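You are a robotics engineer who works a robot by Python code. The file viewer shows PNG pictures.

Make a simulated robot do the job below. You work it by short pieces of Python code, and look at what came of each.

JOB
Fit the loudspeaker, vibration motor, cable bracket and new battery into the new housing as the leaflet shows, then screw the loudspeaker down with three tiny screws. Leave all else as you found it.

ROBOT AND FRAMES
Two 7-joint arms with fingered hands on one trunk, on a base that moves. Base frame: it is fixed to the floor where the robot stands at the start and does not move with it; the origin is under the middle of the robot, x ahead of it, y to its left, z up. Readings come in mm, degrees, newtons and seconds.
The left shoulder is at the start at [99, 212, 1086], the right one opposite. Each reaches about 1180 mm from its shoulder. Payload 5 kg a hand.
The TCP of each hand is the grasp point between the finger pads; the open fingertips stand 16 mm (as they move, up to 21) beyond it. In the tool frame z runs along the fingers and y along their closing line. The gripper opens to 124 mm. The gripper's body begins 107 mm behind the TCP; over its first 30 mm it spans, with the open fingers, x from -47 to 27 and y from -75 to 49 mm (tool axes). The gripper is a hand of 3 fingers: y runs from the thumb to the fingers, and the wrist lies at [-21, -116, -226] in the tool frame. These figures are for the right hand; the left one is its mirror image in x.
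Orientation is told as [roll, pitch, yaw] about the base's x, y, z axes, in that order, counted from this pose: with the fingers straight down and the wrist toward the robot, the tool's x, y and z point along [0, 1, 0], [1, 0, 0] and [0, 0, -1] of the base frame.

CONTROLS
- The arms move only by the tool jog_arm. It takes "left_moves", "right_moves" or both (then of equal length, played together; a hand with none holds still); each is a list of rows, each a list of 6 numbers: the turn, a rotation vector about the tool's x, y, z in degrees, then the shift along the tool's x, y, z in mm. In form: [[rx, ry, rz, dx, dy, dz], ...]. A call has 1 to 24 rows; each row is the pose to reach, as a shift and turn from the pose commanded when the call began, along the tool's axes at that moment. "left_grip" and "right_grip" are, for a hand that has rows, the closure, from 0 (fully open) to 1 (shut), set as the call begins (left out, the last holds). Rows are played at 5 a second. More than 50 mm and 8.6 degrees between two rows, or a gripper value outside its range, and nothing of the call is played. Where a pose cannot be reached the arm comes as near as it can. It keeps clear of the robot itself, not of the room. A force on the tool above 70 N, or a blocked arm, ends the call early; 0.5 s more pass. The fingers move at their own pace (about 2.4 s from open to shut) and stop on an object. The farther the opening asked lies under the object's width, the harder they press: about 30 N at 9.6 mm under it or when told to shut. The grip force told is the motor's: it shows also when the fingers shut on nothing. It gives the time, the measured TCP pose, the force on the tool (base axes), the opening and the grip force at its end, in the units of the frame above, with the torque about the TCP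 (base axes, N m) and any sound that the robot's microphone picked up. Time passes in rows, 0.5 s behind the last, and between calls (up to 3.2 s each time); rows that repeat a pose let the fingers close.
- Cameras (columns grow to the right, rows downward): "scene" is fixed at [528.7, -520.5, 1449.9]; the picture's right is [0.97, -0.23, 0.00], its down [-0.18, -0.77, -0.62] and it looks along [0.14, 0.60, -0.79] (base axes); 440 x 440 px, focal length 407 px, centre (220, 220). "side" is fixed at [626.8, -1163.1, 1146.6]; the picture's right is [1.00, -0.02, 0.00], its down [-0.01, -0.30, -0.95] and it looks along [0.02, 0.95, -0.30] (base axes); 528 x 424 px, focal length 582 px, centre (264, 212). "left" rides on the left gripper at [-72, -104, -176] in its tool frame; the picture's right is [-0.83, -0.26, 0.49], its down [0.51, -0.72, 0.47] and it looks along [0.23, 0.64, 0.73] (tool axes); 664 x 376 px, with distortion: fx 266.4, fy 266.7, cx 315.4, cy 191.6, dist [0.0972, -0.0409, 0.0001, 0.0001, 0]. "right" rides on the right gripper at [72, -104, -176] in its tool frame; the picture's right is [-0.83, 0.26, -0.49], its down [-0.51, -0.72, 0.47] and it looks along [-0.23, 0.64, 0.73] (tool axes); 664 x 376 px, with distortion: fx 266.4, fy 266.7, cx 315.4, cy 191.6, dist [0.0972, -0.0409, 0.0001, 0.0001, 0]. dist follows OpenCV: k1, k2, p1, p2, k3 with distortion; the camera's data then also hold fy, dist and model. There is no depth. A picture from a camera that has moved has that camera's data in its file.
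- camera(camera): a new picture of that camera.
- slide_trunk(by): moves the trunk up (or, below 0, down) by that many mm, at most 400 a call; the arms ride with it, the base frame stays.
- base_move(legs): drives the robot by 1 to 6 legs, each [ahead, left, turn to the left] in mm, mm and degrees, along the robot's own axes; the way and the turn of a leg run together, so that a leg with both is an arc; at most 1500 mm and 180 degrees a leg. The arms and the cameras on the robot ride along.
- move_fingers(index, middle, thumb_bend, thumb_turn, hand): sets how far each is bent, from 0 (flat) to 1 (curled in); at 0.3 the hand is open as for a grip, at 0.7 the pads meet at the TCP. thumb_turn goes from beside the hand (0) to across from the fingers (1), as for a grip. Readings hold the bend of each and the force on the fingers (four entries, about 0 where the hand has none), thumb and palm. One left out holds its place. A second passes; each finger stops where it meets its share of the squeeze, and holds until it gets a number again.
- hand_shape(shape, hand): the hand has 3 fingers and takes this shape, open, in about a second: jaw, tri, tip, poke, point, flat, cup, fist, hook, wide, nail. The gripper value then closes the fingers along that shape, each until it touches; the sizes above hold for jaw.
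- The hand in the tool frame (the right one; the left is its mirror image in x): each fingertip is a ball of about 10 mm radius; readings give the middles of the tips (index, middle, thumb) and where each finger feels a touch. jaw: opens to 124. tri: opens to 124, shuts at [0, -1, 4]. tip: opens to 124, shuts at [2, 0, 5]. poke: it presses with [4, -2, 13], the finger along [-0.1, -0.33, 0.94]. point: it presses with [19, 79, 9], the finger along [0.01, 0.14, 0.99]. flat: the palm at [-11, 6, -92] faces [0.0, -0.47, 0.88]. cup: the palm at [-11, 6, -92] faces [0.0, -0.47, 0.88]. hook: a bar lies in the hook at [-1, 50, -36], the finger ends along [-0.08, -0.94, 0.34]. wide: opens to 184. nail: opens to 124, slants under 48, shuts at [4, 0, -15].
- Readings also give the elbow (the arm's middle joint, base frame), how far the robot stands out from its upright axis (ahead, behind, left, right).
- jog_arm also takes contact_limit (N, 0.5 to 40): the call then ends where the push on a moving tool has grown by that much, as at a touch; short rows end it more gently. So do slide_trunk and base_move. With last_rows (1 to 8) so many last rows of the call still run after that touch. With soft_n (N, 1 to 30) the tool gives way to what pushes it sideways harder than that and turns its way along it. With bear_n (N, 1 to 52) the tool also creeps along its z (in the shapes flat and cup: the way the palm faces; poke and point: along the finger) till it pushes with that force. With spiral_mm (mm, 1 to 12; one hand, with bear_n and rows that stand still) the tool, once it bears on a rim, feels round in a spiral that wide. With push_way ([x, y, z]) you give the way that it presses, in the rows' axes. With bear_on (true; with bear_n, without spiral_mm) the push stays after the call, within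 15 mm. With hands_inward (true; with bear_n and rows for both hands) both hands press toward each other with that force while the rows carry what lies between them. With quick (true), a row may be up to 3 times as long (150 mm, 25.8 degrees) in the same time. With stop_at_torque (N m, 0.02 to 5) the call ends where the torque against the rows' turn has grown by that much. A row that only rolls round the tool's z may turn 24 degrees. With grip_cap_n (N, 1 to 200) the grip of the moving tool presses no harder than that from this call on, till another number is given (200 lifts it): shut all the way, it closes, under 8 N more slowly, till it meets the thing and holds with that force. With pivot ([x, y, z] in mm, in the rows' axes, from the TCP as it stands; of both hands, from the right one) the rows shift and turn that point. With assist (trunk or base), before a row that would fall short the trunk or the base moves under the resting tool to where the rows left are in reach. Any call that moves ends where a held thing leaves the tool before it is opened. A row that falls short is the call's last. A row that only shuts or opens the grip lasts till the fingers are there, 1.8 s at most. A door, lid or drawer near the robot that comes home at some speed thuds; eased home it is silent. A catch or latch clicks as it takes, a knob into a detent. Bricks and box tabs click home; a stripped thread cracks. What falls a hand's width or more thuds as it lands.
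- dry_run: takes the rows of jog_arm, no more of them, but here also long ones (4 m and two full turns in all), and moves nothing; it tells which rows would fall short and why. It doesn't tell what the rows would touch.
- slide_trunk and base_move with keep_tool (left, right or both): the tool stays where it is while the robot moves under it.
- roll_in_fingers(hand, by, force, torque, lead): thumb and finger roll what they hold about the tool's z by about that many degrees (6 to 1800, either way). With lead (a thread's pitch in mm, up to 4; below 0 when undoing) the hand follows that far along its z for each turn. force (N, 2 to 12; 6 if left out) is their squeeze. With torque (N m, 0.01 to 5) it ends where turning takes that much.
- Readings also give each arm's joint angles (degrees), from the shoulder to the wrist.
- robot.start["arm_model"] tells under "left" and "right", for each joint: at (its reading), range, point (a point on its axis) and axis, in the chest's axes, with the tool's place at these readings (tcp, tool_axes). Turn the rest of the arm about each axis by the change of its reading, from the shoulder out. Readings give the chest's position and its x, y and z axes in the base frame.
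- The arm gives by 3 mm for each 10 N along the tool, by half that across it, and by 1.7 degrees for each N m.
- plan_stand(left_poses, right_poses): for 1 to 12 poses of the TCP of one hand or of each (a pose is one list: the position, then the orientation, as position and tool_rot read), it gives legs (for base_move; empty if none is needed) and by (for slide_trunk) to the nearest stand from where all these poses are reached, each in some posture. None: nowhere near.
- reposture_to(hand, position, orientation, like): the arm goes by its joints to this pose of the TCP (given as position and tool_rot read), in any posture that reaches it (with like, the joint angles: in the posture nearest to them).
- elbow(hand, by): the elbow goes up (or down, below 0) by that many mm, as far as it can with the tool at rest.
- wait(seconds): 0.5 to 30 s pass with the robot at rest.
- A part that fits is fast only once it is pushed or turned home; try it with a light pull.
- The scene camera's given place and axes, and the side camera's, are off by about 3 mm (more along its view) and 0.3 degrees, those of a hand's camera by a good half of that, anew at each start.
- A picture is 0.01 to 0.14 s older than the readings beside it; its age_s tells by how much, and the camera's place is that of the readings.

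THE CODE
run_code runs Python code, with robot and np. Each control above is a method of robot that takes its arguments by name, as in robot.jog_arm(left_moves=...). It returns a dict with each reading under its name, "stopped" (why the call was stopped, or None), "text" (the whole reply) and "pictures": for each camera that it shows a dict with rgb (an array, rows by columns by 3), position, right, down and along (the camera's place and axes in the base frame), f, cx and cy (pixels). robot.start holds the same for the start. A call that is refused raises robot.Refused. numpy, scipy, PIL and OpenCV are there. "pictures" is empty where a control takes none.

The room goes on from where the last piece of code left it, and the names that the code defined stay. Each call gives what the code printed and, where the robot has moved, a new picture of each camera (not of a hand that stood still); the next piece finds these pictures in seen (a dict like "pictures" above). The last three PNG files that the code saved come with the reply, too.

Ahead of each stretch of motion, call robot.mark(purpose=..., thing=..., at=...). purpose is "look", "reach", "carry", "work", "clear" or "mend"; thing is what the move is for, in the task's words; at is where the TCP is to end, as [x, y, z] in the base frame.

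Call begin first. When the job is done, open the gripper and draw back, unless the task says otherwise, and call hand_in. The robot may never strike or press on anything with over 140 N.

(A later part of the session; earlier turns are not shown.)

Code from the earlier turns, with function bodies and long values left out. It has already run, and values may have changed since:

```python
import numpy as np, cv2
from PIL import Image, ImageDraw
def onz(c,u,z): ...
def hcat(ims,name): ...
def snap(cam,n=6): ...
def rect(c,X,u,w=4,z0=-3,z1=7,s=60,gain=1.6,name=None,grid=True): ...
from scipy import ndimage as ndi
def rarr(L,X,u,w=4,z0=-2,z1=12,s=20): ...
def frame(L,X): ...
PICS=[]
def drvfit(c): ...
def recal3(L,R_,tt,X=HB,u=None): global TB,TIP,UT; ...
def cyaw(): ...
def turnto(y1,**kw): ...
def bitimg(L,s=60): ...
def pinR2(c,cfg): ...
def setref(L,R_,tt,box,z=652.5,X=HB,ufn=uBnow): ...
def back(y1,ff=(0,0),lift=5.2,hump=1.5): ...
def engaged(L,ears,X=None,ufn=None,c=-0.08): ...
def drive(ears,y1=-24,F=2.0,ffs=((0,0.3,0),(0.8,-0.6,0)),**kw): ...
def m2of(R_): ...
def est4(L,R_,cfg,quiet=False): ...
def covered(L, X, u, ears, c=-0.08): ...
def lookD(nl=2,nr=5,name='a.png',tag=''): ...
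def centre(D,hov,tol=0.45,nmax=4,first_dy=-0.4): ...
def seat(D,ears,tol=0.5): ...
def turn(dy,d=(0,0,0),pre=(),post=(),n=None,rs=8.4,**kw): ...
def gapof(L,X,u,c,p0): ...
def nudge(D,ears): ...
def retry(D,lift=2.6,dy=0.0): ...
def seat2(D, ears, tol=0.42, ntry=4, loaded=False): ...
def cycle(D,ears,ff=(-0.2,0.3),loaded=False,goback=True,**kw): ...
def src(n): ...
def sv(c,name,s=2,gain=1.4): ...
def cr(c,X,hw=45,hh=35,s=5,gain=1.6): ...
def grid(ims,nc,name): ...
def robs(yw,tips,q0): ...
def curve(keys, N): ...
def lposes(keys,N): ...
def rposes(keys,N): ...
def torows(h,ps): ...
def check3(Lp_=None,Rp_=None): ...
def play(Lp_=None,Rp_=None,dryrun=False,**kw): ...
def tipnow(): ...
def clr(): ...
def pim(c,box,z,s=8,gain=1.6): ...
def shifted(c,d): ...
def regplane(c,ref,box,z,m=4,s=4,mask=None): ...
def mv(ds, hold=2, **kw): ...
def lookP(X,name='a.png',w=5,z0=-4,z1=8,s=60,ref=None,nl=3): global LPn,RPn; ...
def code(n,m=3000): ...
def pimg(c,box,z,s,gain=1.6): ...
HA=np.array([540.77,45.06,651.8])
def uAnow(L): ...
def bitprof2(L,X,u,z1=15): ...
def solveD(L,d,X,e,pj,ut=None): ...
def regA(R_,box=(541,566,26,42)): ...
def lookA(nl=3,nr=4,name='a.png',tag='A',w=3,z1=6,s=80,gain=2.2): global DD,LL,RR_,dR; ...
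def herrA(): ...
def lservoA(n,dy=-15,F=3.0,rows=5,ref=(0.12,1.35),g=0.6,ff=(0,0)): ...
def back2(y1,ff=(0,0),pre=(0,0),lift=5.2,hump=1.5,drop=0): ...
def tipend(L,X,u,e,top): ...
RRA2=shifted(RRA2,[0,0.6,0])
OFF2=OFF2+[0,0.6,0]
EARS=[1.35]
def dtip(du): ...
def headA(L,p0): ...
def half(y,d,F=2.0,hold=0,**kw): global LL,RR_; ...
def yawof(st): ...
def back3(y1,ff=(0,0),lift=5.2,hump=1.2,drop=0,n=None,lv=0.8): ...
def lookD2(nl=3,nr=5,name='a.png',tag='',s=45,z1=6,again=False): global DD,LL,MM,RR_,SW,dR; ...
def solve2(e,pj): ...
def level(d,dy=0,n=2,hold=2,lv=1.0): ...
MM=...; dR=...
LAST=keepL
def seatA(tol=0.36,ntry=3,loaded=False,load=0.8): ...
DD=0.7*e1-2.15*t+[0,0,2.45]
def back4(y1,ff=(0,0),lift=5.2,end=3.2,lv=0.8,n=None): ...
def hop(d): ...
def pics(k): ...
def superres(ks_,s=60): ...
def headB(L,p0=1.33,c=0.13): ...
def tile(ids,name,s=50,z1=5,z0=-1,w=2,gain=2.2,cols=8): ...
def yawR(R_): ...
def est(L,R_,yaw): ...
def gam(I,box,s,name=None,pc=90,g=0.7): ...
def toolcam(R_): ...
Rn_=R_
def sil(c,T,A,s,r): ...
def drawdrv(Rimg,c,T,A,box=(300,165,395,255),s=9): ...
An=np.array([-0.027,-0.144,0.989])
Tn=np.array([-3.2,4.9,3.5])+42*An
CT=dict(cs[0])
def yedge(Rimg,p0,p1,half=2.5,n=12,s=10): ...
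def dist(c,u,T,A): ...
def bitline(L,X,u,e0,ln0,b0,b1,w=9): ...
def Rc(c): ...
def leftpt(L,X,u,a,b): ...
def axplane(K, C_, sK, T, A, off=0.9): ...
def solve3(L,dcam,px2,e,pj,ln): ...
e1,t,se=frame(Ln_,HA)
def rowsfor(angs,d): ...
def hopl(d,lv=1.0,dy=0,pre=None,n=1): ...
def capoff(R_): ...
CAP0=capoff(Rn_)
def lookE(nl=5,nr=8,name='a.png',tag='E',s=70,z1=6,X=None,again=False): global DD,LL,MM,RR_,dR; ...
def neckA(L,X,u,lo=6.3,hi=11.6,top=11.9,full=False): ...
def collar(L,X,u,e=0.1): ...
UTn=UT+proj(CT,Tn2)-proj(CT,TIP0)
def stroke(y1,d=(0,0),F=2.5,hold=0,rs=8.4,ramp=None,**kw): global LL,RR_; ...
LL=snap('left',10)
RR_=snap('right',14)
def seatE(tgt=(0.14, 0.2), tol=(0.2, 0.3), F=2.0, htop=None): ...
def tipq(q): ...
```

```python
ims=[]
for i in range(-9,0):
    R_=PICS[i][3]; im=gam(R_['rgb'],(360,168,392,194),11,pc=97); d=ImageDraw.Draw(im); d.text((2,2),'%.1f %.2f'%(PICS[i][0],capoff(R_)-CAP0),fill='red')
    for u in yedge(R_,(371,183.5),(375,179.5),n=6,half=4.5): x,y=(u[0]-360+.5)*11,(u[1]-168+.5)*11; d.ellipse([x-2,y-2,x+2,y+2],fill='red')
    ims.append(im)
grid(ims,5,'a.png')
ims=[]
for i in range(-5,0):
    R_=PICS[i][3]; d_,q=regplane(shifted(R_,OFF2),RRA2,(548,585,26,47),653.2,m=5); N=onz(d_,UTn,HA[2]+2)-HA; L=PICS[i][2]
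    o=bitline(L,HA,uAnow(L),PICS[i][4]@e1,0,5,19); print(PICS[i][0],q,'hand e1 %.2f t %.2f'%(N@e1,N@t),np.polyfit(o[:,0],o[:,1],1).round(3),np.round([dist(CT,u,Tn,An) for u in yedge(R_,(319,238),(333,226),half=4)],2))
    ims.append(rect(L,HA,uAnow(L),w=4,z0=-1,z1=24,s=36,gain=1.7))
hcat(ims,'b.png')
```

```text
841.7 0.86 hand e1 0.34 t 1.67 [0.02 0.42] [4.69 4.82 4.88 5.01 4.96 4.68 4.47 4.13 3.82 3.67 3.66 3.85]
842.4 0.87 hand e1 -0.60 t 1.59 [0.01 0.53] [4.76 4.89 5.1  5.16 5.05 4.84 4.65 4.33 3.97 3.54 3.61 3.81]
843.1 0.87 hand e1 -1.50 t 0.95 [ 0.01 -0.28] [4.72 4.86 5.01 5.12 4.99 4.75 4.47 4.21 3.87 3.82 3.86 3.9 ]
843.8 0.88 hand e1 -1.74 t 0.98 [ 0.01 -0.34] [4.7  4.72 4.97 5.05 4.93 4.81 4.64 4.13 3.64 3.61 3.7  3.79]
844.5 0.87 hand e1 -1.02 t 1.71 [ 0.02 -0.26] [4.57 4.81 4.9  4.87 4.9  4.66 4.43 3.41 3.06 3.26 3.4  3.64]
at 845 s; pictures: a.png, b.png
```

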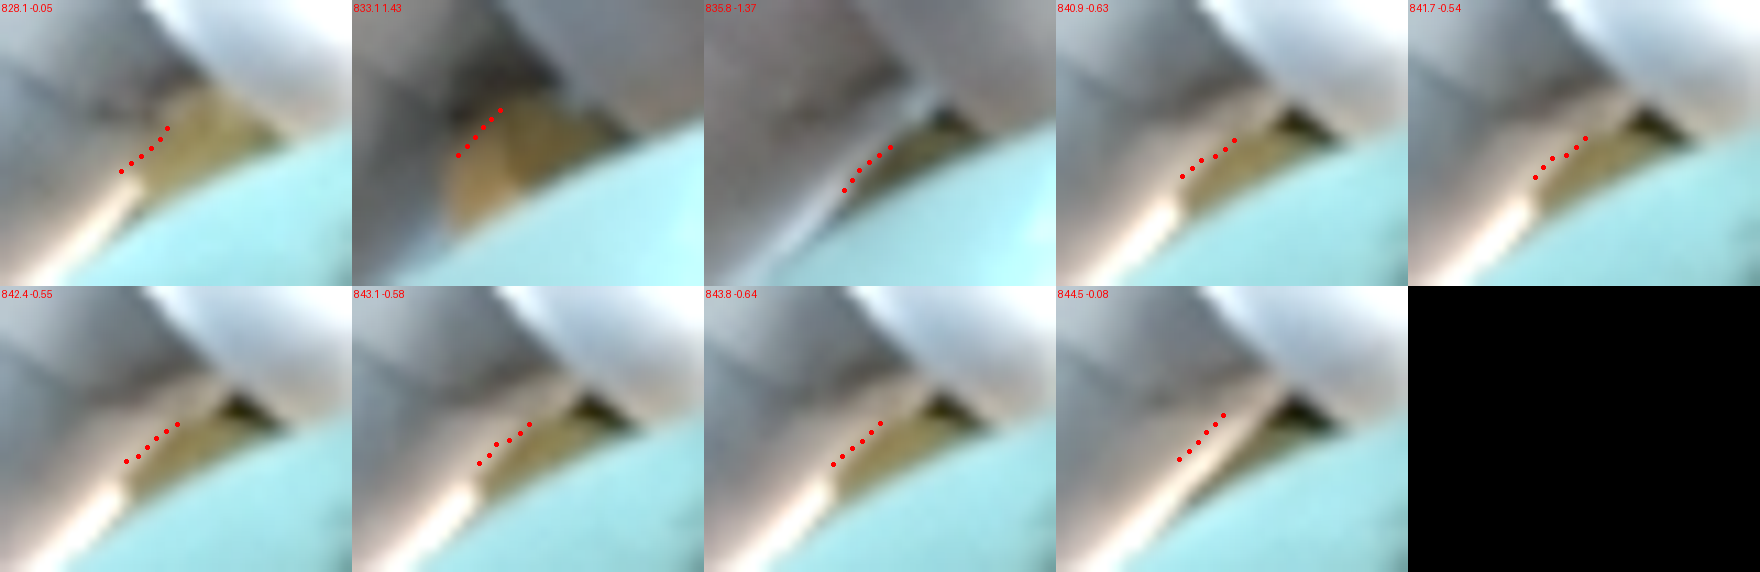

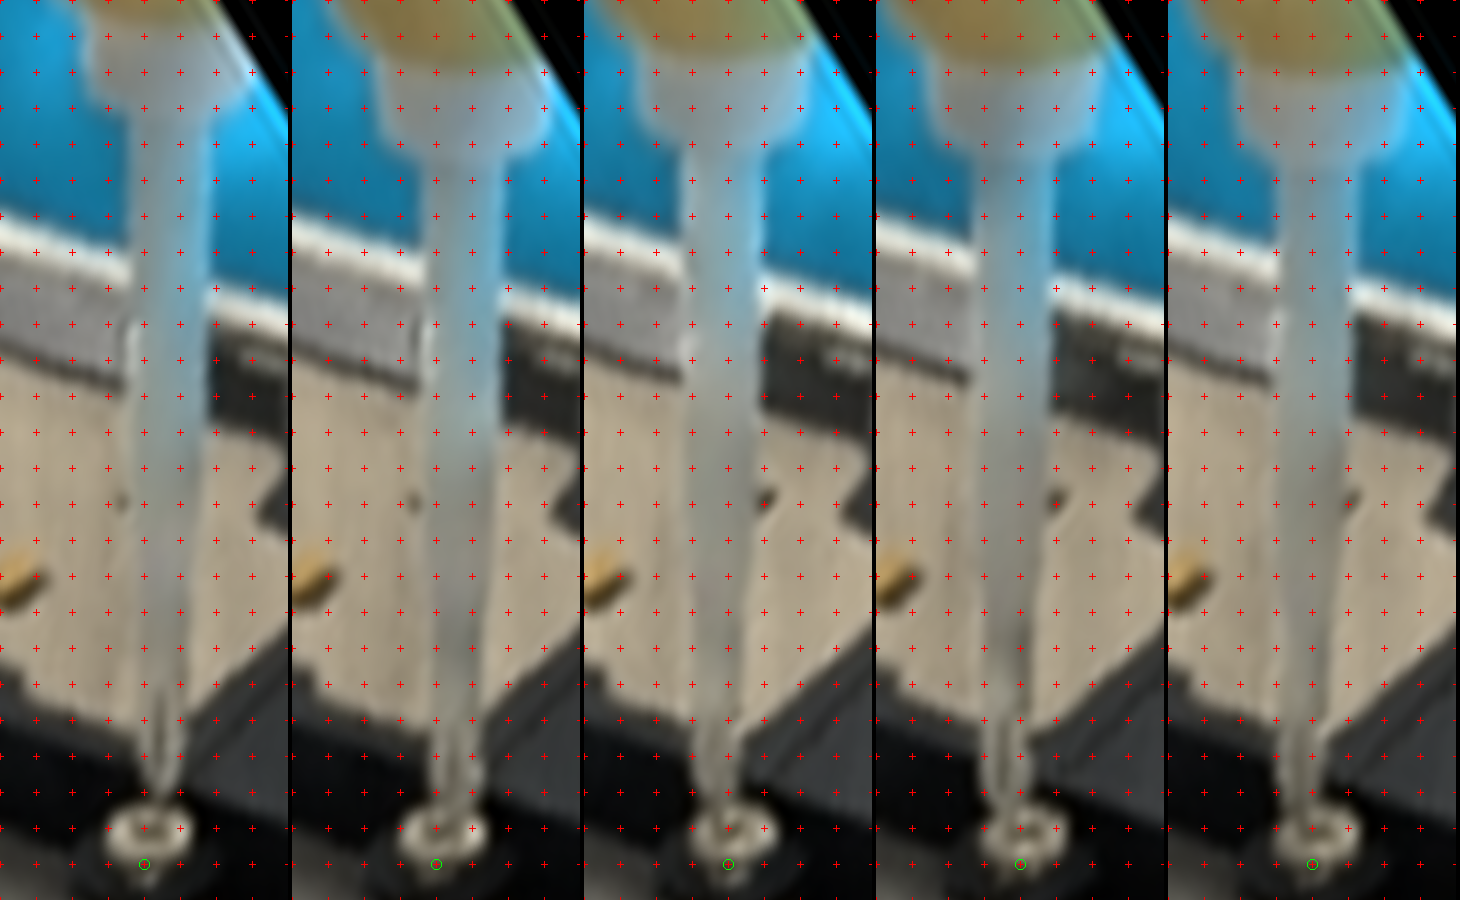

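```python
def capoff(R_,show=False):
    I=np.asarray(R_['rgb'],np.float32); o=np.array([374.5,181.0]); ax=np.array([0.72,-0.69]); pn=np.array([-0.69,-0.72])
    al=np.arange(-1.5,2.6,0.25); pe=np.arange(-3.5,5,0.1); U=(o+al[:,None,None]*ax+pe[None,:,None]*pn).astype(np.float32); A=cv2.remap(I,U[...,0],U[...,1],cv2.INTER_CUBIC).mean(0)
    y=ndi.gaussian_filter1d(np.log(A[:,1]+5)-0.35*np.log(A[:,0]+5)-0.65*np.log(A[:,2]+5),3); g=-np.gradient(y); k=g.argmax(); w=np.clip(g-0.5*g[k],0,None)*(abs(pe-pe[k])<1.5); u=o+0.5*ax+pn*(w*pe).sum()/w.sum()
    return dist(CT,u,Tn,An)
CAP0=capoff(Rn_); print(CAP0)
def collar(L,X,u):
    I,a,b=rarr(L,X,u,w=7,z0=14,z1=28,s=20); g=ndi.gaussian_filter(I,(1.5,1.5,0))
    row=g[abs(b-17.8)<0.3][...,0].mean(0); cu=a[np.argmax(ndi.uniform_filter1d(row,44)*(abs(a)<3.5))]
    pr=g[:,(a>cu-1.2)&(a<cu+0.2)].mean(1); y=(pr[:,0]-pr[:,2])/(pr.mean(1)+10); gr=-np.gradient(y)*(pr.min(1)>20); k=gr.argmax(); w=np.clip(gr-0.5*gr[k],0,None)*(abs(b-b[k])<1.0); return (w*b).sum()/w.sum()
for p_ in PICS[146:]:
    L,R_=p_[2:4]; print(p_[0],p_[1],'cap %.2f'%(capoff(R_)-CAP0),'collar %.2f'%collar(L,HA,uAnow(L)),np.round(neckA(L,HA,uAnow(L)),2),None if p_[4] is None else 't %.2f'%(p_[4]@t),p_[5])
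```

```text
9.17225864306071
788.3 E cap 0.15 collar 24.82 [0.5  3.27 0.01] t 0.73 [-0.01, 0.18, 0.21]
788.3 E cap -0.02 collar 24.84 [0.5  3.22 0.01] t 1.03 [-0.01, 0.18, 0.21]
789.2 E cap 0.24 collar 24.10 [-0.26  2.47  0.  ] t 0.48 [0.59, -0.36, -0.63]
790.5 E cap -1.81 collar 22.62 [0.3  1.52 0.02] t -0.56 [-0.14, 0.16, 2.37]
793.3 stroke cap -3.04 collar 22.04 [ 0.11  0.97 -0.05] None None
798.1 stroke cap 0.11 collar 22.38 [ 0.11  0.97 -0.05] None None
803.7 E cap -1.45 collar 26.78 [0.61 3.97 0.  ] t -2.46 None
804.8 E cap -0.81 collar 26.18 [0.14 2.37 0.01] t 0.26 [0.58, -0.11, -0.21]
805.9 E cap 0.51 collar 25.09 [ 0.2   1.22 -0.  ] t 0.41 [0.23, 0.12, 1.54]
810.9 stroke cap -2.05 collar 21.41 [ 0.02  0.52 -0.1 ] None None
813.8 stroke cap 0.54 collar 22.03 [ 0.13  0.82 -0.07] None None
819.3 E cap -1.38 collar 25.47 [-0.71  3.72  0.02] t 0.28 None
820.2 E cap -1.60 collar 26.16 [-0.04  1.97  0.02] t 0.10 [0.47, -0.08, -0.59]
821.3 E cap -1.75 collar 25.93 [-0.16  1.97  0.02] t 0.17 [-0.32, -0.08, 2.6]
822.6 E cap -0.24 collar 27.38 [1.88 0.42 0.01] t 0.33 [-0.44, 0.12, 0.25]
824.0 E cap -1.55 collar 25.39 [-0.37  2.27  0.02] t 0.21 [0.13, -0.09, -0.63]
824.9 E cap -1.42 collar 26.21 [-0.37  2.42  0.02] t 0.24 [0.2, -0.18, -0.14]
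825.6 E cap -1.51 collar 25.34 [-0.33  1.82  0.01] t 0.07 [0.25, -0.11, -0.03]
826.3 E cap -1.75 collar 26.39 [0.45 1.47 0.02] t 0.75 [0.08, -0.37, -0.31]
827.2 E cap 0.00 collar 26.37 [0.27 1.47 0.02] t 0.29 [-0.78, 0.12, -0.31]
828.1 E cap -1.10 collar 26.78 [0.29 1.32 0.04] t 0.45 [0.06, 0.56, 2.13]
833.1 stroke cap 0.41 collar 23.81 [0.12 0.52 0.01] None None
835.8 stroke cap -2.66 collar 25.08 [0.18 0.57 0.01] None None
840.9 E cap -1.85 collar 27.06 [1.94 3.97 0.01] t -1.31 None
841.7 E cap -1.90 collar 26.62 [0.57 2.42 0.01] t 0.92 [0.0, 0.13, -0.16]
842.4 E cap -1.91 collar 26.25 [0.6  1.32 0.01] t 0.66 [0.04, 0.48, -0.17]
843.1 E cap -1.99 collar 25.10 [-0.26  1.92  0.01] t 0.01 [-0.04, 0.24, 0.0]
843.8 E cap -2.11 collar 23.41 [-0.29  1.72  0.01] t -0.03 [-0.17, 0.02, 1.62]
844.5 E cap -2.88 collar 25.42 [-0.16  1.77  0.02] t 1.12 [0.38, 0.2, 0.36]
at 845 s; pictures: none, as the robot has not moved
```

```python
def chedge(R_,o,ax,al,pe):
    I=np.asarray(R_['rgb'],np.float32); o=np.array(o); ax=np.array(ax)/np.linalg.norm(ax); pn=np.array([ax[1],-ax[0]])
    U=(o+al[:,None,None]*ax+pe[None,:,None]*pn).astype(np.float32); A=cv2.remap(I,U[...,0],U[...,1],cv2.INTER_CUBIC).mean(0)
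    y=ndi.gaussian_filter1d(A[:,1]-0.35*A[:,0]-0.65*A[:,2],3); g=-np.gradient(y); k=g.argmax(); w=np.clip(g-0.5*g[k],0,None)*(abs(pe-pe[k])<1.5); return o+al.mean()*ax+pn*(w*pe).sum()/w.sum()
def capoff(R_): return dist(CT,chedge(R_,(374.5,181.0),(0.72,-0.69),np.arange(-1.5,2.6,0.25),np.arange(-3.5,5,0.1)),Tn,An)
def knoff(R_): return dist(CT,chedge(R_,(322.5,234.5),(0.72,-0.69),np.arange(-3.5,3.6,0.25),np.arange(-4,4,0.1)),Tn,An)
CAP0,KN0=capoff(Rn_),knoff(Rn_); print(CAP0,KN0)
def collar(L,X,u):
    I,a,b=rarr(L,X,u,w=7,z0=14,z1=28,s=20); g=ndi.gaussian_filter(I,(1.5,1.5,0))
    row=g[abs(b-17.8)<0.3][...,0].mean(0); cu=a[np.argmax(ndi.uniform_filter1d(row,44)*(abs(a)<3.5))]
    pr=g[:,(a>cu-1.2)&(a<cu+0.0)].mean(1); y=(pr[:,0]-pr[:,2])/(pr.mean(1)+10); gr=-np.gradient(y)*((b<min(24.9,25.4-1.7*cu))&(b>20)); k=gr.argmax(); w=np.clip(gr-0.5*gr[k],0,None)*(abs(b-b[k])<1.0); return (w*b).sum()/max(w.sum(),1e-9)
for p_ in PICS[146:]:
    L,R_=p_[2:4]; c_,k_=capoff(R_)-CAP0,knoff(R_)-KN0; s=''
    if p_[1]=='E':
        d_,q=regplane(shifted(R_,OFF2),RRA2,(548,585,26,47),653.2,m=5); N=onz(d_,UTn,HA[2]+1.5)-HA; tn=k_-(c_-k_)*50/70; s='hand e1 %.2f t %.2f | tip t %.2f'%(N@e1,N@t,N@t-tn)
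    print(p_[0],p_[1],'cap %.2f kn %.2f'%(c_,k_),'collar %.2f'%collar(L,HA,uAnow(L)),np.round(neckA(L,HA,uAnow(L)),2),s,None if p_[5] is None else p_[5][2])
```

```text
8.201207762568774 5.1459714048001475
788.3 E cap 0.42 kn -0.08 collar 22.28 [0.5  3.27 0.01] hand e1 1.03 t 1.34 | tip t 1.79 0.21
788.3 E cap 0.27 kn -0.23 collar 22.28 [0.5  3.22 0.01] hand e1 1.04 t 1.34 | tip t 1.93 0.21
789.2 E cap 0.42 kn -0.10 collar 24.11 [-0.26  2.47  0.  ] hand e1 -0.39 t 0.89 | tip t 1.37 -0.63
790.5 E cap -0.07 kn -0.31 collar 22.63 [0.3  1.52 0.02] hand e1 -1.68 t 0.36 | tip t 0.84 2.37
793.3 stroke cap -2.37 kn -0.81 collar 22.04 [ 0.11  0.97 -0.05]  None
798.1 stroke cap 1.18 kn -0.42 collar 22.43 [ 0.11  0.97 -0.05]  None
803.7 E cap -0.32 kn -0.28 collar 24.81 [0.61 3.97 0.  ] hand e1 -0.82 t -1.91 | tip t -1.65 None
804.8 E cap 0.09 kn -0.21 collar 24.73 [0.14 2.37 0.01] hand e1 -0.52 t 0.49 | tip t 0.91 -0.21
805.9 E cap 0.52 kn -0.09 collar 24.63 [ 0.2   1.22 -0.  ] hand e1 -2.03 t 0.72 | tip t 1.24 1.54
810.9 stroke cap -0.92 kn -0.47 collar 21.42 [ 0.02  0.52 -0.1 ]  None
813.8 stroke cap 1.50 kn -0.45 collar 22.05 [ 0.13  0.82 -0.07]  None
819.3 E cap -0.17 kn -0.15 collar 24.79 [-0.71  3.72  0.02] hand e1 -0.25 t 0.55 | tip t 0.69 None
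820.2 E cap -0.42 kn -0.18 collar 24.69 [-0.04  1.97  0.02] hand e1 -0.73 t 0.62 | tip t 0.63 -0.59
821.3 E cap -0.68 kn -0.16 collar 24.68 [-0.16  1.97  0.02] hand e1 -1.20 t 0.79 | tip t 0.57 2.6
822.6 E cap 0.73 kn -0.10 collar 22.78 [1.88 0.42 0.01] hand e1 -0.68 t 0.71 | tip t 1.40 0.25
824.0 E cap -0.38 kn -0.19 collar 24.67 [-0.37  2.27  0.02] hand e1 -0.64 t 0.63 | tip t 0.69 -0.63
824.9 E cap -0.15 kn -0.12 collar 24.62 [-0.37  2.42  0.02] hand e1 -0.54 t 0.63 | tip t 0.74 -0.14
825.6 E cap -0.45 kn -0.14 collar 24.45 [-0.33  1.82  0.01] hand e1 -1.18 t 0.66 | tip t 0.58 -0.03
826.3 E cap -0.50 kn -0.19 collar 24.79 [0.45 1.47 0.02] hand e1 -0.58 t 1.32 | tip t 1.30 -0.31
827.2 E cap 0.87 kn -0.03 collar 24.64 [0.27 1.47 0.02] hand e1 -0.68 t 0.22 | tip t 0.89 -0.31
828.1 E cap -0.08 kn -0.14 collar 24.67 [0.29 1.32 0.04] hand e1 -0.48 t 0.85 | tip t 1.05 2.13
833.1 stroke cap 1.41 kn -0.16 collar 23.79 [0.12 0.52 0.01]  None
835.8 stroke cap -1.29 kn -0.56 collar 24.64 [0.18 0.57 0.01]  None
840.9 E cap -0.53 kn -0.21 collar 23.01 [1.94 3.97 0.01] hand e1 1.98 t -0.58 | tip t -0.59 None
841.7 E cap -0.73 kn -0.28 collar 24.80 [0.57 2.42 0.01] hand e1 0.71 t 1.61 | tip t 1.56 -0.16
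842.4 E cap -0.71 kn -0.06 collar 24.74 [0.6  1.32 0.01] hand e1 -0.24 t 1.52 | tip t 1.12 -0.17
843.1 E cap -0.69 kn -0.29 collar 24.45 [-0.26  1.92  0.01] hand e1 -1.13 t 0.89 | tip t 0.90 0.0
843.8 E cap -1.07 kn -0.29 collar 24.33 [-0.29  1.72  0.01] hand e1 -1.38 t 0.92 | tip t 0.64 1.62
844.5 E cap -1.50 kn -0.43 collar 24.53 [-0.16  1.77  0.02] hand e1 -0.66 t 1.64 | tip t 1.32 0.36
at 845 s; pictures: none, as the robot has not moved
```

```python
def lookE(nl=5,nr=8,name='a.png',tag='E',s=70,z1=6,again=False):
    global LL,RR_,DD,dR,MM
    if not again: LL=snap('left',nl); RR_=snap('right',nr)
    u=uAnow(LL); e,pj,ln=neckA(LL,HA,u); pn=pj; e-=0.06
    try:
        pt,ratio,et=tipend(LL,HA,u,e,EARS[0]+0.85)
        if ratio<0.6 and abs(et-e)<0.3: pj=pt-0.1; e=(e+et)/2
    except Exception: ratio=9
    dR,q=regplane(shifted(RR_,OFF2),RRA2,(548,585,26,47),653.2,m=5); c_,k_=capoff(RR_)-CAP0,knoff(RR_)-KN0; k2=0.5*k_-0.09
    e1,t,se=frame(LL,HA); N=onz(dR,UTn,HA[2]+1.5)-HA; tt=N@t-(k2-(c_-k2)*50/70)-1.02; DD=e*e1+tt*t+np.array([0,0,(pj+se*tt)/np.sqrt(1-se*se)])
    print('   reg',q,'hand %.2f %.2f cap %.2f kn %.2f tip %.2f | e1 %.2f proj %.2f (neck %.2f) t %.2f h %.2f'%(N@e1,N@t,c_,k_,ratio,e,pj,pn,tt,DD[2]),'xy',DD[:2].round(2),'lean %.3f'%ln,'head',headB(LL,EARS[0]))
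    PICS.append((LAST['t'],tag,LL,RR_,DD,LAST.get('right_mean force'))); return rect(LL,HA,u,w=3,z0=-3,z1=z1,s=s,gain=2.0,name=name)
r=mv([[-0.15,-0.5,-0.1]],hold=2); im=lookE(8,10)
```

```text
t 845.2 None F [-0.11, 0.56, 0.38] ff [4.2 3.4 4.1] tip [540.6  46.2 656.1] []
   reg 0.87 hand -0.98 1.18 cap -1.15 kn -0.27 tip 0.83 | e1 -0.29 proj 1.57 (neck 1.57) t -0.28 h 1.72 xy [ 0.39 -0.09] lean 0.012 head [ 0.77 -3.57  4.34]
at 845 s; pictures: scene, side, a.png
```

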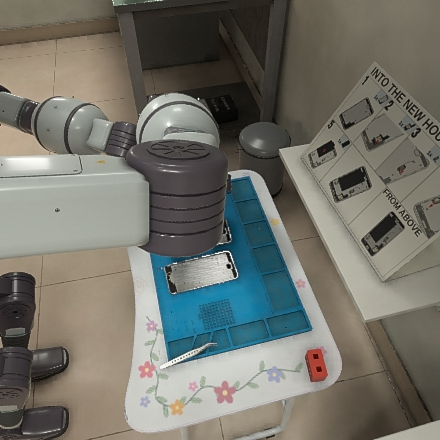

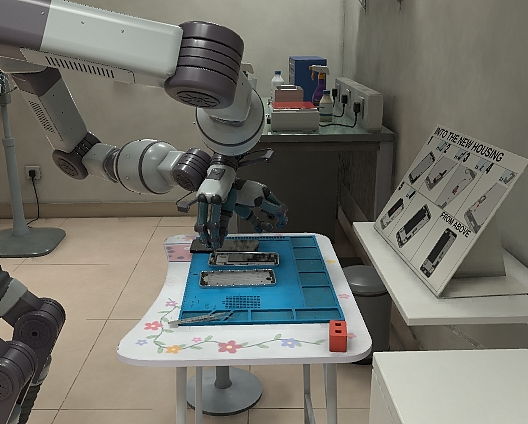

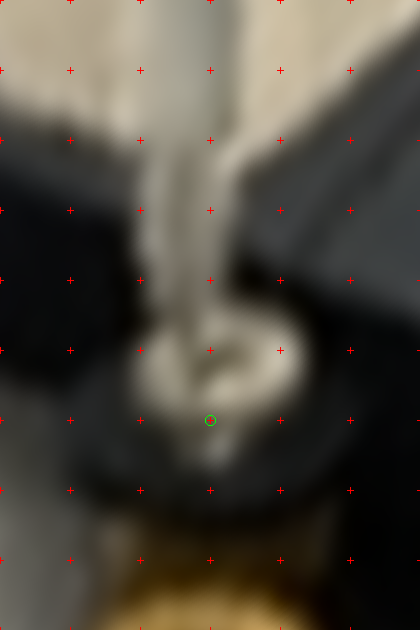

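```python
r=mv([[-0.85,-0.2,0.0]],hold=2); im=lookE(8,10)
```

```text
t 845.9 None F [-0.32, 0.55, 0.1] ff [4.2 3.4 4.1] tip [538.2  45.7 655.4] []
   reg 0.88 hand 0.47 1.29 cap -1.10 kn -0.27 tip 0.89 | e1 0.79 proj 1.12 (neck 1.12) t -0.13 h 1.28 xy [-0.61 -0.51] lean 0.031 head [ 0.69 -3.63  4.32]
at 846 s; pictures: scene, side, a.png
```

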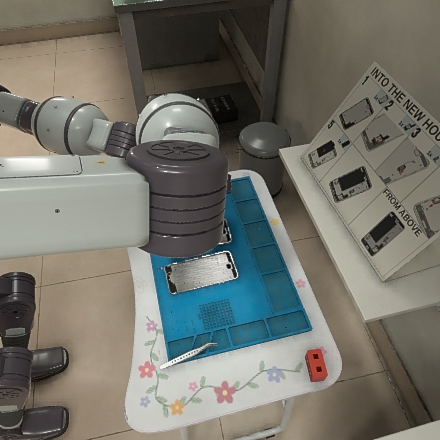

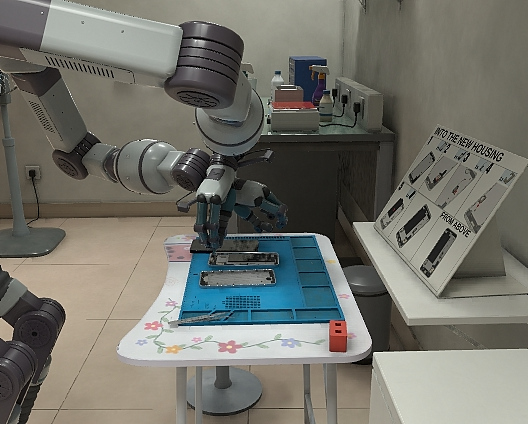

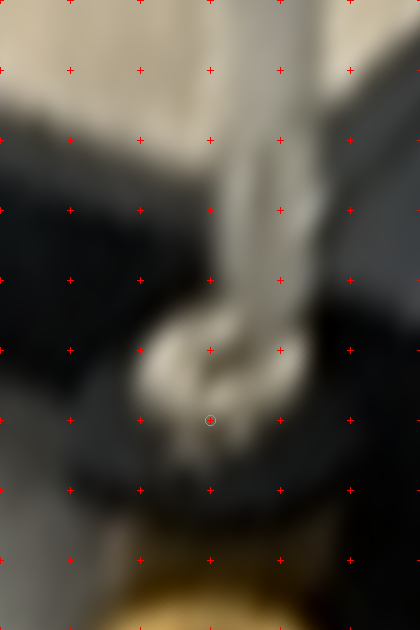

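```python
LL=snap('left',24); F0=pics(840.9)[2]
def rr(L): return rarr(L,HA,uAnow(L),w=2,z0=-1,z1=4,s=70)[0].mean(2)
A0=rr(F0); ims=[];ims2=[]
for L in [F0]+[pics(k)[2] for k in (841.7,842.4,843.1,843.8,844.5,845.2)]+[LL]:
    A=rr(L); im=Image.fromarray(np.clip(128+3*(A-A0),0,255).astype(np.uint8)).convert('RGB'); d=ImageDraw.Draw(im)
    im2=Image.fromarray(np.clip((A-20)*2.6,0,255).astype(np.uint8)).convert('RGB'); d2=ImageDraw.Draw(im2)
    for k in range(-2,3):
        for j in range(-1,5):
            x,y=(k+2)*70,(4-j)*70
            for dd in (d,d2): dd.line([x-3,y,x+3,y],fill='red'); dd.line([x,y-3,x,y+3],fill='red')
    ims.append(im); ims2.append(im2)
grid(ims,4,'a.png'); grid(ims2,4,'b.png')
```

```text
at 846 s; pictures: a.png, b.png
```

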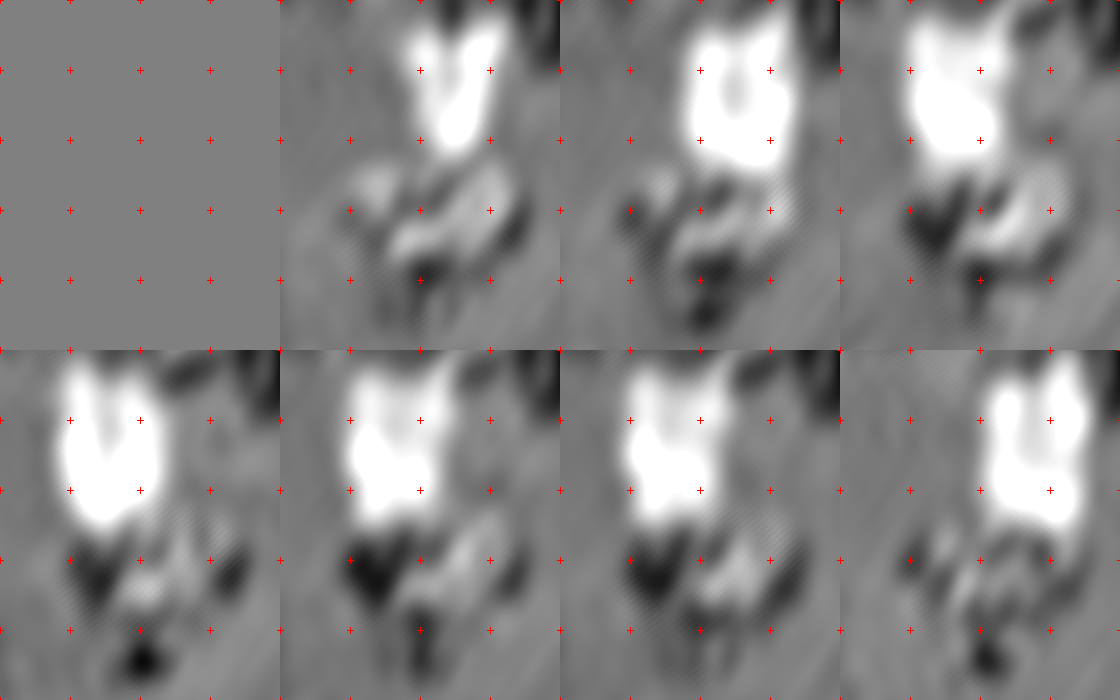

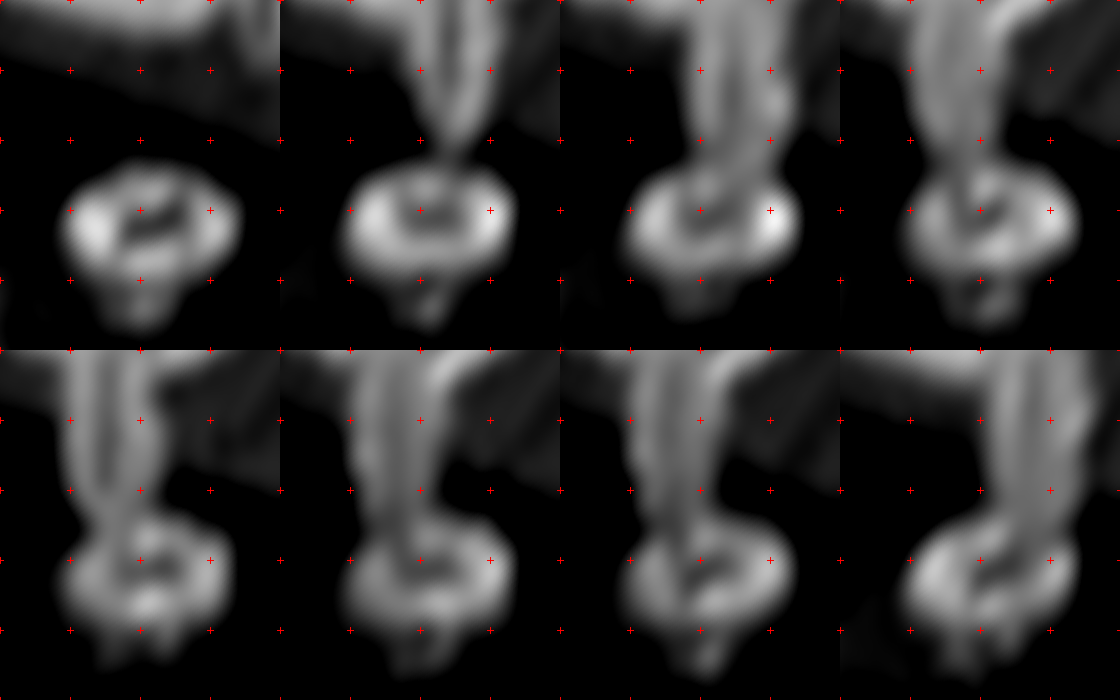

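```python
def collar(L,X,u):
    I,a,b=rarr(L,X,u,w=7,z0=14,z1=26,s=20); g=ndi.gaussian_filter(I[...,0],1.2)
    i=np.where(abs(b-17.9)<0.25)[0]; row=g[i].mean(0); gx=np.gradient(row); sc=np.array([gx[k-22]-gx[k+22] if 22<=k<len(a)-23 and abs(a[k])<3.5 else -9 for k in range(len(a))]); k=ndi.uniform_filter1d(sc,3).argmax()
    cu=a[k]; pr=g[:,abs(a-cu+1.6)<0.15].mean(1); gr=-np.gradient(pr)*((b>18.0)&(b<23.6)); k=gr.argmax(); w=np.clip(gr-0.5*gr[k],0,None)*(abs(b-b[k])<0.7); c1=(w*b).sum()/max(w.sum(),1e-9)
    pr=ndi.gaussian_filter(I,(1.5,1.5,0))[:,(a>cu-1.6)&(a<cu-0.4)].mean(1); y=pr[:,2]; gr=np.gradient(y)*((b>c1+1.3)&(b<c1+3.3)); k=gr.argmax(); w=np.clip(gr-0.5*gr[k],0,None)*(abs(b-b[k])<0.7); c2=(w*b).sum()/max(w.sum(),1e-9)
    return round(c1,2),round(c2,2),round(cu,2)
for p_ in PICS[146:]:
    if p_[1]=='E':
        L,R_=p_[2:4]; print(p_[0],collar(L,HA,uAnow(L)),np.round(neckA(L,HA,uAnow(L)),2),headB(L,1.0 if p_[0]>810 else 1.3)[0],'cap %.2f'%(capoff(R_)-CAP0),None if p_[5] is None else p_[5][2])
```

```text
788.3 (np.float64(22.27), np.float64(25.06), np.float64(0.67)) [0.5  3.27 0.01] 1.39 cap 0.42 0.21
788.3 (np.float64(22.29), np.float64(25.06), np.float64(0.67)) [0.5  3.22 0.01] 1.38 cap 0.27 0.21
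789.2 (np.float64(21.56), np.float64(24.1), np.float64(-0.17)) [-0.26  2.47  0.  ] 1.38 cap 0.42 -0.63
790.5 (np.float64(20.21), np.float64(22.63), np.float64(0.58)) [0.3  1.52 0.02] 1.27 cap -0.07 2.37
803.7 (np.float64(21.91), np.float64(24.25), np.float64(0.67)) [0.61 3.97 0.  ] 1.11 cap -0.32 None
804.8 (np.float64(21.25), np.float64(23.75), np.float64(0.28)) [0.14 2.37 0.01] 1.16 cap 0.09 -0.21
805.9 (np.float64(19.7), np.float64(22.16), np.float64(0.22)) [ 0.2   1.22 -0.  ] 1.07 cap 0.52 1.54
819.3 (np.float64(21.91), np.float64(24.47), np.float64(-0.42)) [-0.71  3.72  0.02] 1.02 cap -0.17 None
820.2 (np.float64(20.63), np.float64(23.16), np.float64(0.28)) [-0.04  1.97  0.02] 0.93 cap -0.42 -0.59
821.3 (np.float64(20.17), np.float64(22.63), np.float64(0.17)) [-0.16  1.97  0.02] 0.83 cap -0.68 2.6
822.6 (np.float64(18.89), np.float64(21.3), np.float64(2.12)) [1.88 0.42 0.01] 0.94 cap 0.73 0.25
824.0 (np.float64(21.09), np.float64(23.54), np.float64(-0.08)) [-0.37  2.27  0.02] 0.95 cap -0.38 -0.63
824.9 (np.float64(21.16), np.float64(23.7), np.float64(-0.08)) [-0.37  2.42  0.02] 0.98 cap -0.15 -0.14
825.6 (np.float64(20.37), np.float64(22.82), np.float64(-0.08)) [-0.33  1.82  0.01] 0.9 cap -0.45 -0.03
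826.3 (np.float64(19.82), np.float64(22.27), np.float64(0.78)) [0.45 1.47 0.02] 0.91 cap -0.50 -0.31
827.2 (np.float64(20.06), np.float64(22.66), np.float64(0.58)) [0.27 1.47 0.02] 0.94 cap 0.87 -0.31
828.1 (np.float64(19.77), np.float64(22.2), np.float64(0.92)) [0.29 1.32 0.04] 0.86 cap -0.08 2.13
840.9 (np.float64(22.05), np.float64(24.6), np.float64(2.12)) [1.94 3.97 0.01] 0.78 cap -0.53 None
841.7 (np.float64(20.92), np.float64(23.36), np.float64(0.67)) [0.57 2.42 0.01] 0.85 cap -0.73 -0.16
842.4 (np.float64(19.71), np.float64(22.12), np.float64(0.72)) [0.6  1.32 0.01] 0.8 cap -0.71 -0.17
843.1 (np.float64(20.03), np.float64(22.44), np.float64(-0.17)) [-0.26  1.92  0.01] 0.83 cap -0.69 0.0
843.8 (np.float64(19.84), np.float64(22.21), np.float64(-0.22)) [-0.29  1.72  0.01] 0.73 cap -1.07 1.62
844.5 (np.float64(19.67), np.float64(21.99), np.float64(0.12)) [-0.16  1.77  0.02] 0.74 cap -1.50 0.36
845.2 (np.float64(19.77), np.float64(22.19), np.float64(-0.03)) [-0.23  1.57  0.01] 0.77 cap -1.15 0.38
845.9 (np.float64(19.72), np.float64(22.06), np.float64(1.38)) [0.85 1.12 0.03] 0.71 cap -1.10 0.1
at 846 s; pictures: none, as the robot has not moved
```

```python
r=mv([[0.1,0.55,-0.45]],hold=2); im=lookE(8,10); print(collar(LL,HA,uAnow(LL)))
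```

```text
t 846.6 None F [0.71, 0.16, 1.76] ff [4.2 3.3 4.1] tip [540.5  48.  655.9] []
   reg 0.87 hand -0.48 2.05 cap -1.86 kn -0.52 tip 0.96 | e1 0.84 proj 1.27 (neck 1.27) t 0.30 h 1.76 xy [-0.87 -0.17] lean 0.007 head [ 0.68 -3.61  4.28]
(np.float64(19.31), np.float64(21.7), np.float64(1.03))
at 847 s; pictures: scene, side, a.png
```

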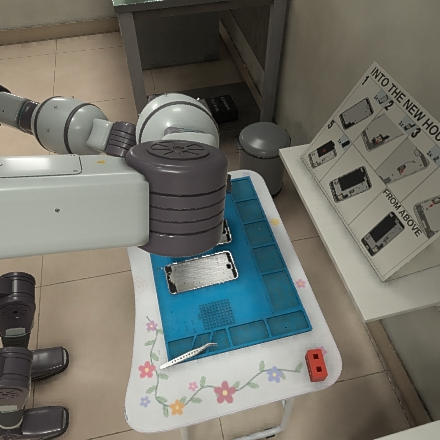

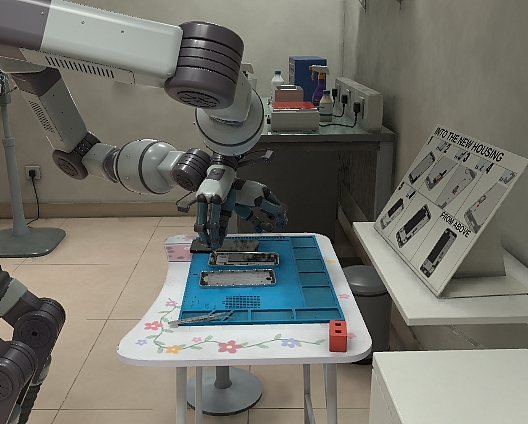

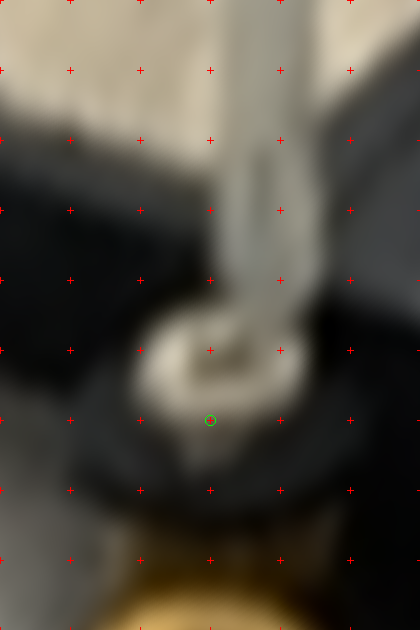

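```python
r=mv([[0.35,-0.1,0.1]],hold=2); im=lookE(8,10); print(collar(LL,HA,uAnow(LL)))
```

```text
t 847.4 None F [0.37, 0.11, 0.47] ff [4.2 3.3 4.1] tip [540.6  48.  656. ] []
   reg 0.87 hand -0.40 1.91 cap -2.00 kn -0.34 tip 0.84 | e1 0.82 proj 1.37 (neck 1.37) t -0.08 h 1.61 xy [-0.66 -0.49] lean 0.007 head [ 0.69 -3.6   4.3 ]
(np.float64(19.4), np.float64(21.78), np.float64(0.97))
at 847 s; pictures: scene, side, a.png
```

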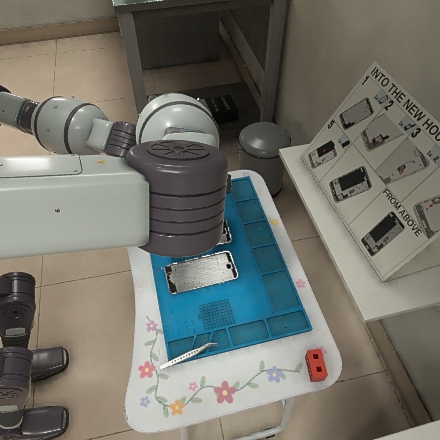

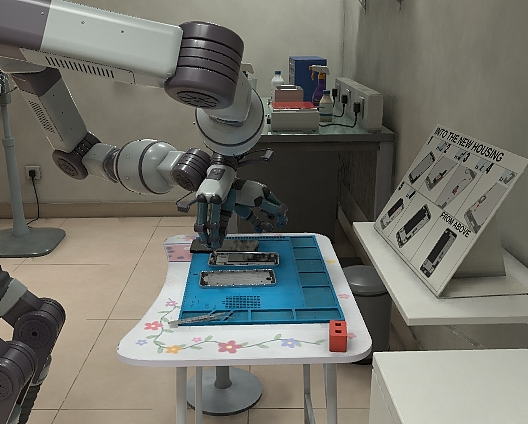

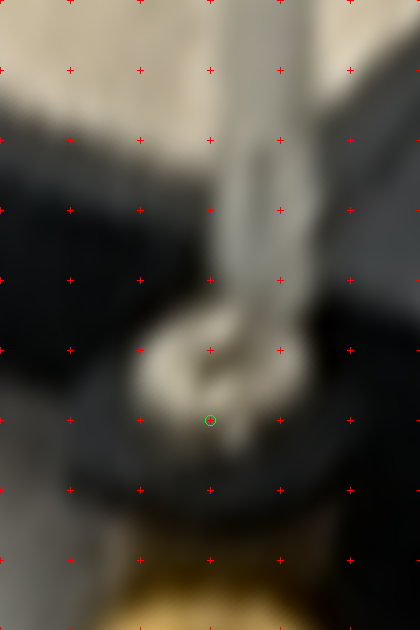

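```python
r=mv([[0.8,0.15,-0.05]],hold=2); im=lookE(8,10); print(collar(LL,HA,uAnow(LL)))
```

```text
t 848.1 None F [0.04, 0.13, 0.17] ff [4.3 3.4 4.1] tip [540.8  47.4 656.3] []
   reg 0.88 hand -1.04 1.12 cap -0.42 kn -0.24 tip 0.97 | e1 0.71 proj 1.32 (neck 1.32) t 0.16 h 1.72 xy [-0.69 -0.23] lean -0.012 head [ 0.75 -3.6   4.34]
(np.float64(19.65), np.float64(22.07), np.float64(0.58))
at 848 s; pictures: scene, side, a.png
```

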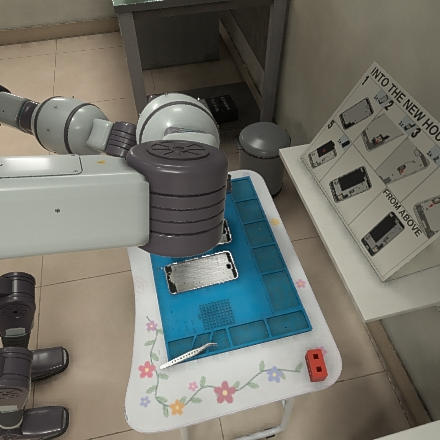

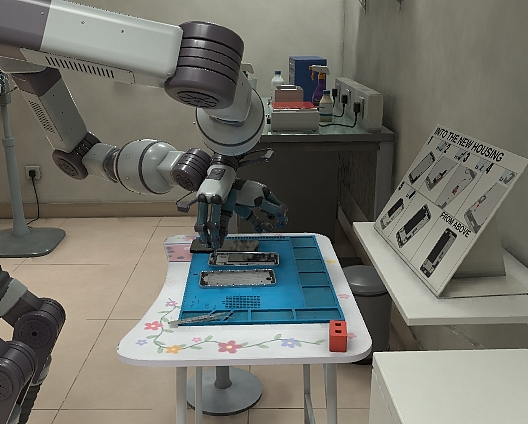

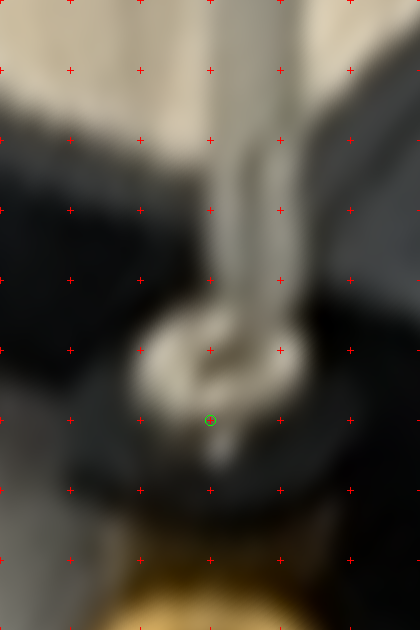

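```python
r=mv([[-0.15,0.85,-0.3]],hold=2); im=lookE(8,10); print(collar(LL,HA,uAnow(LL)))
```

```text
t 848.8 None F [0.0, -0.23, 2.22] ff [4.3 3.5 4.2] tip [541.7  49.  656.3] []
   reg 0.86 hand -1.87 1.97 cap -1.58 kn -0.22 tip 0.88 | e1 0.70 proj 1.37 (neck 1.37) t 0.17 h 1.79 xy [-0.69 -0.21] lean -0.030 head [ 0.7  -3.61  4.3 ]
(np.float64(19.28), np.float64(21.66), np.float64(0.28))
at 849 s; pictures: scene, side, a.png
```

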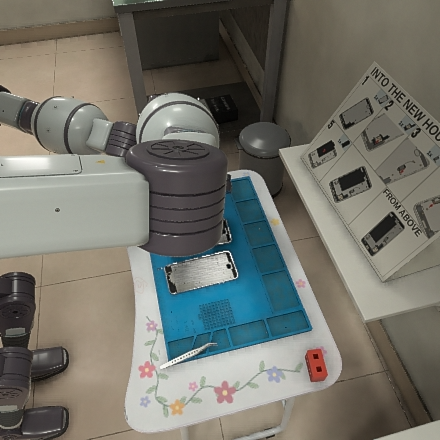

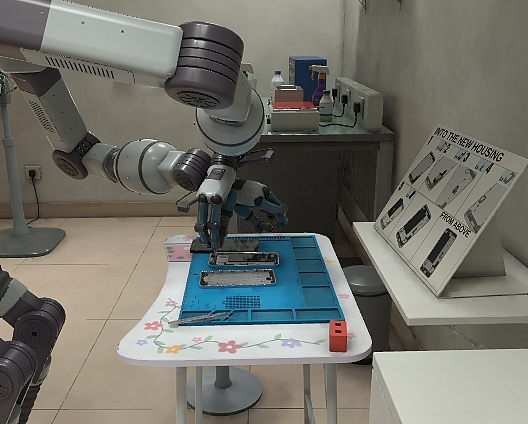

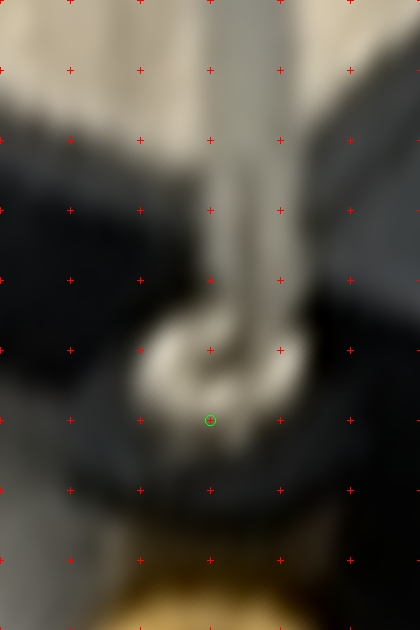

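```python
r=mv([[0.1,0.0,0.3]],hold=2); im=lookE(8,10); print(collar(LL,HA,uAnow(LL)))
```

```text
t 849.5 None F [0.12, 0.2, 2.11] ff [4.2 3.5 4.1] tip [541.7  49.  656.3] []
   reg 0.86 hand -1.81 2.00 cap -1.68 kn -0.19 tip 0.86 | e1 0.66 proj 0.97 (neck 0.97) t 0.10 h 1.26 xy [-0.62 -0.24] lean -0.024 head [ 0.71 -3.6   4.31]
(np.float64(19.3), np.float64(21.66), np.float64(0.33))
at 850 s; pictures: scene, side, a.png
```

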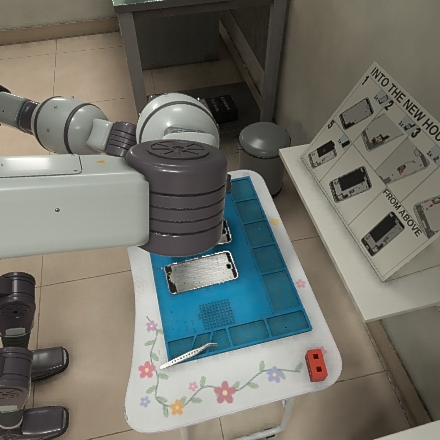

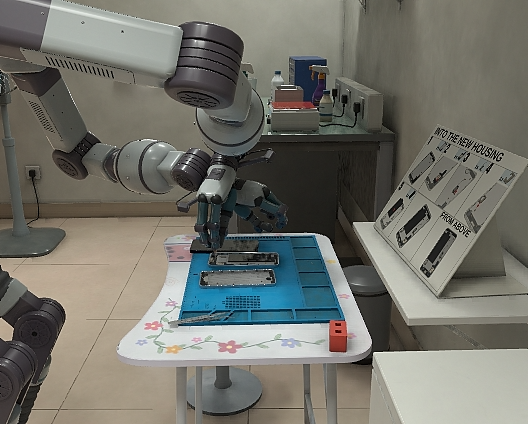

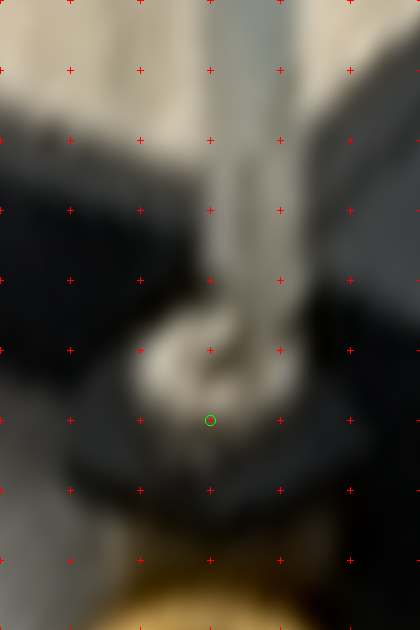

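```python
r=mv([[0.1,0.1,0.4]],hold=2); im=lookE(8,10); print(collar(LL,HA,uAnow(LL)))
```

```text
t 850.2 None F [-0.06, 0.11, 0.63] ff [4.2 3.5 4.1] tip [541.7  49.  656.2] []
   reg 0.86 hand -1.75 2.04 cap -1.25 kn -0.43 tip 0.81 | e1 0.12 proj 1.17 (neck 1.17) t 0.65 h 1.88 xy [-0.44  0.5 ] lean -0.016 head [ 0.76 -3.61  4.37]
(np.float64(18.98), np.float64(21.33), np.float64(-0.08))
at 850 s; pictures: scene, side, a.png
```

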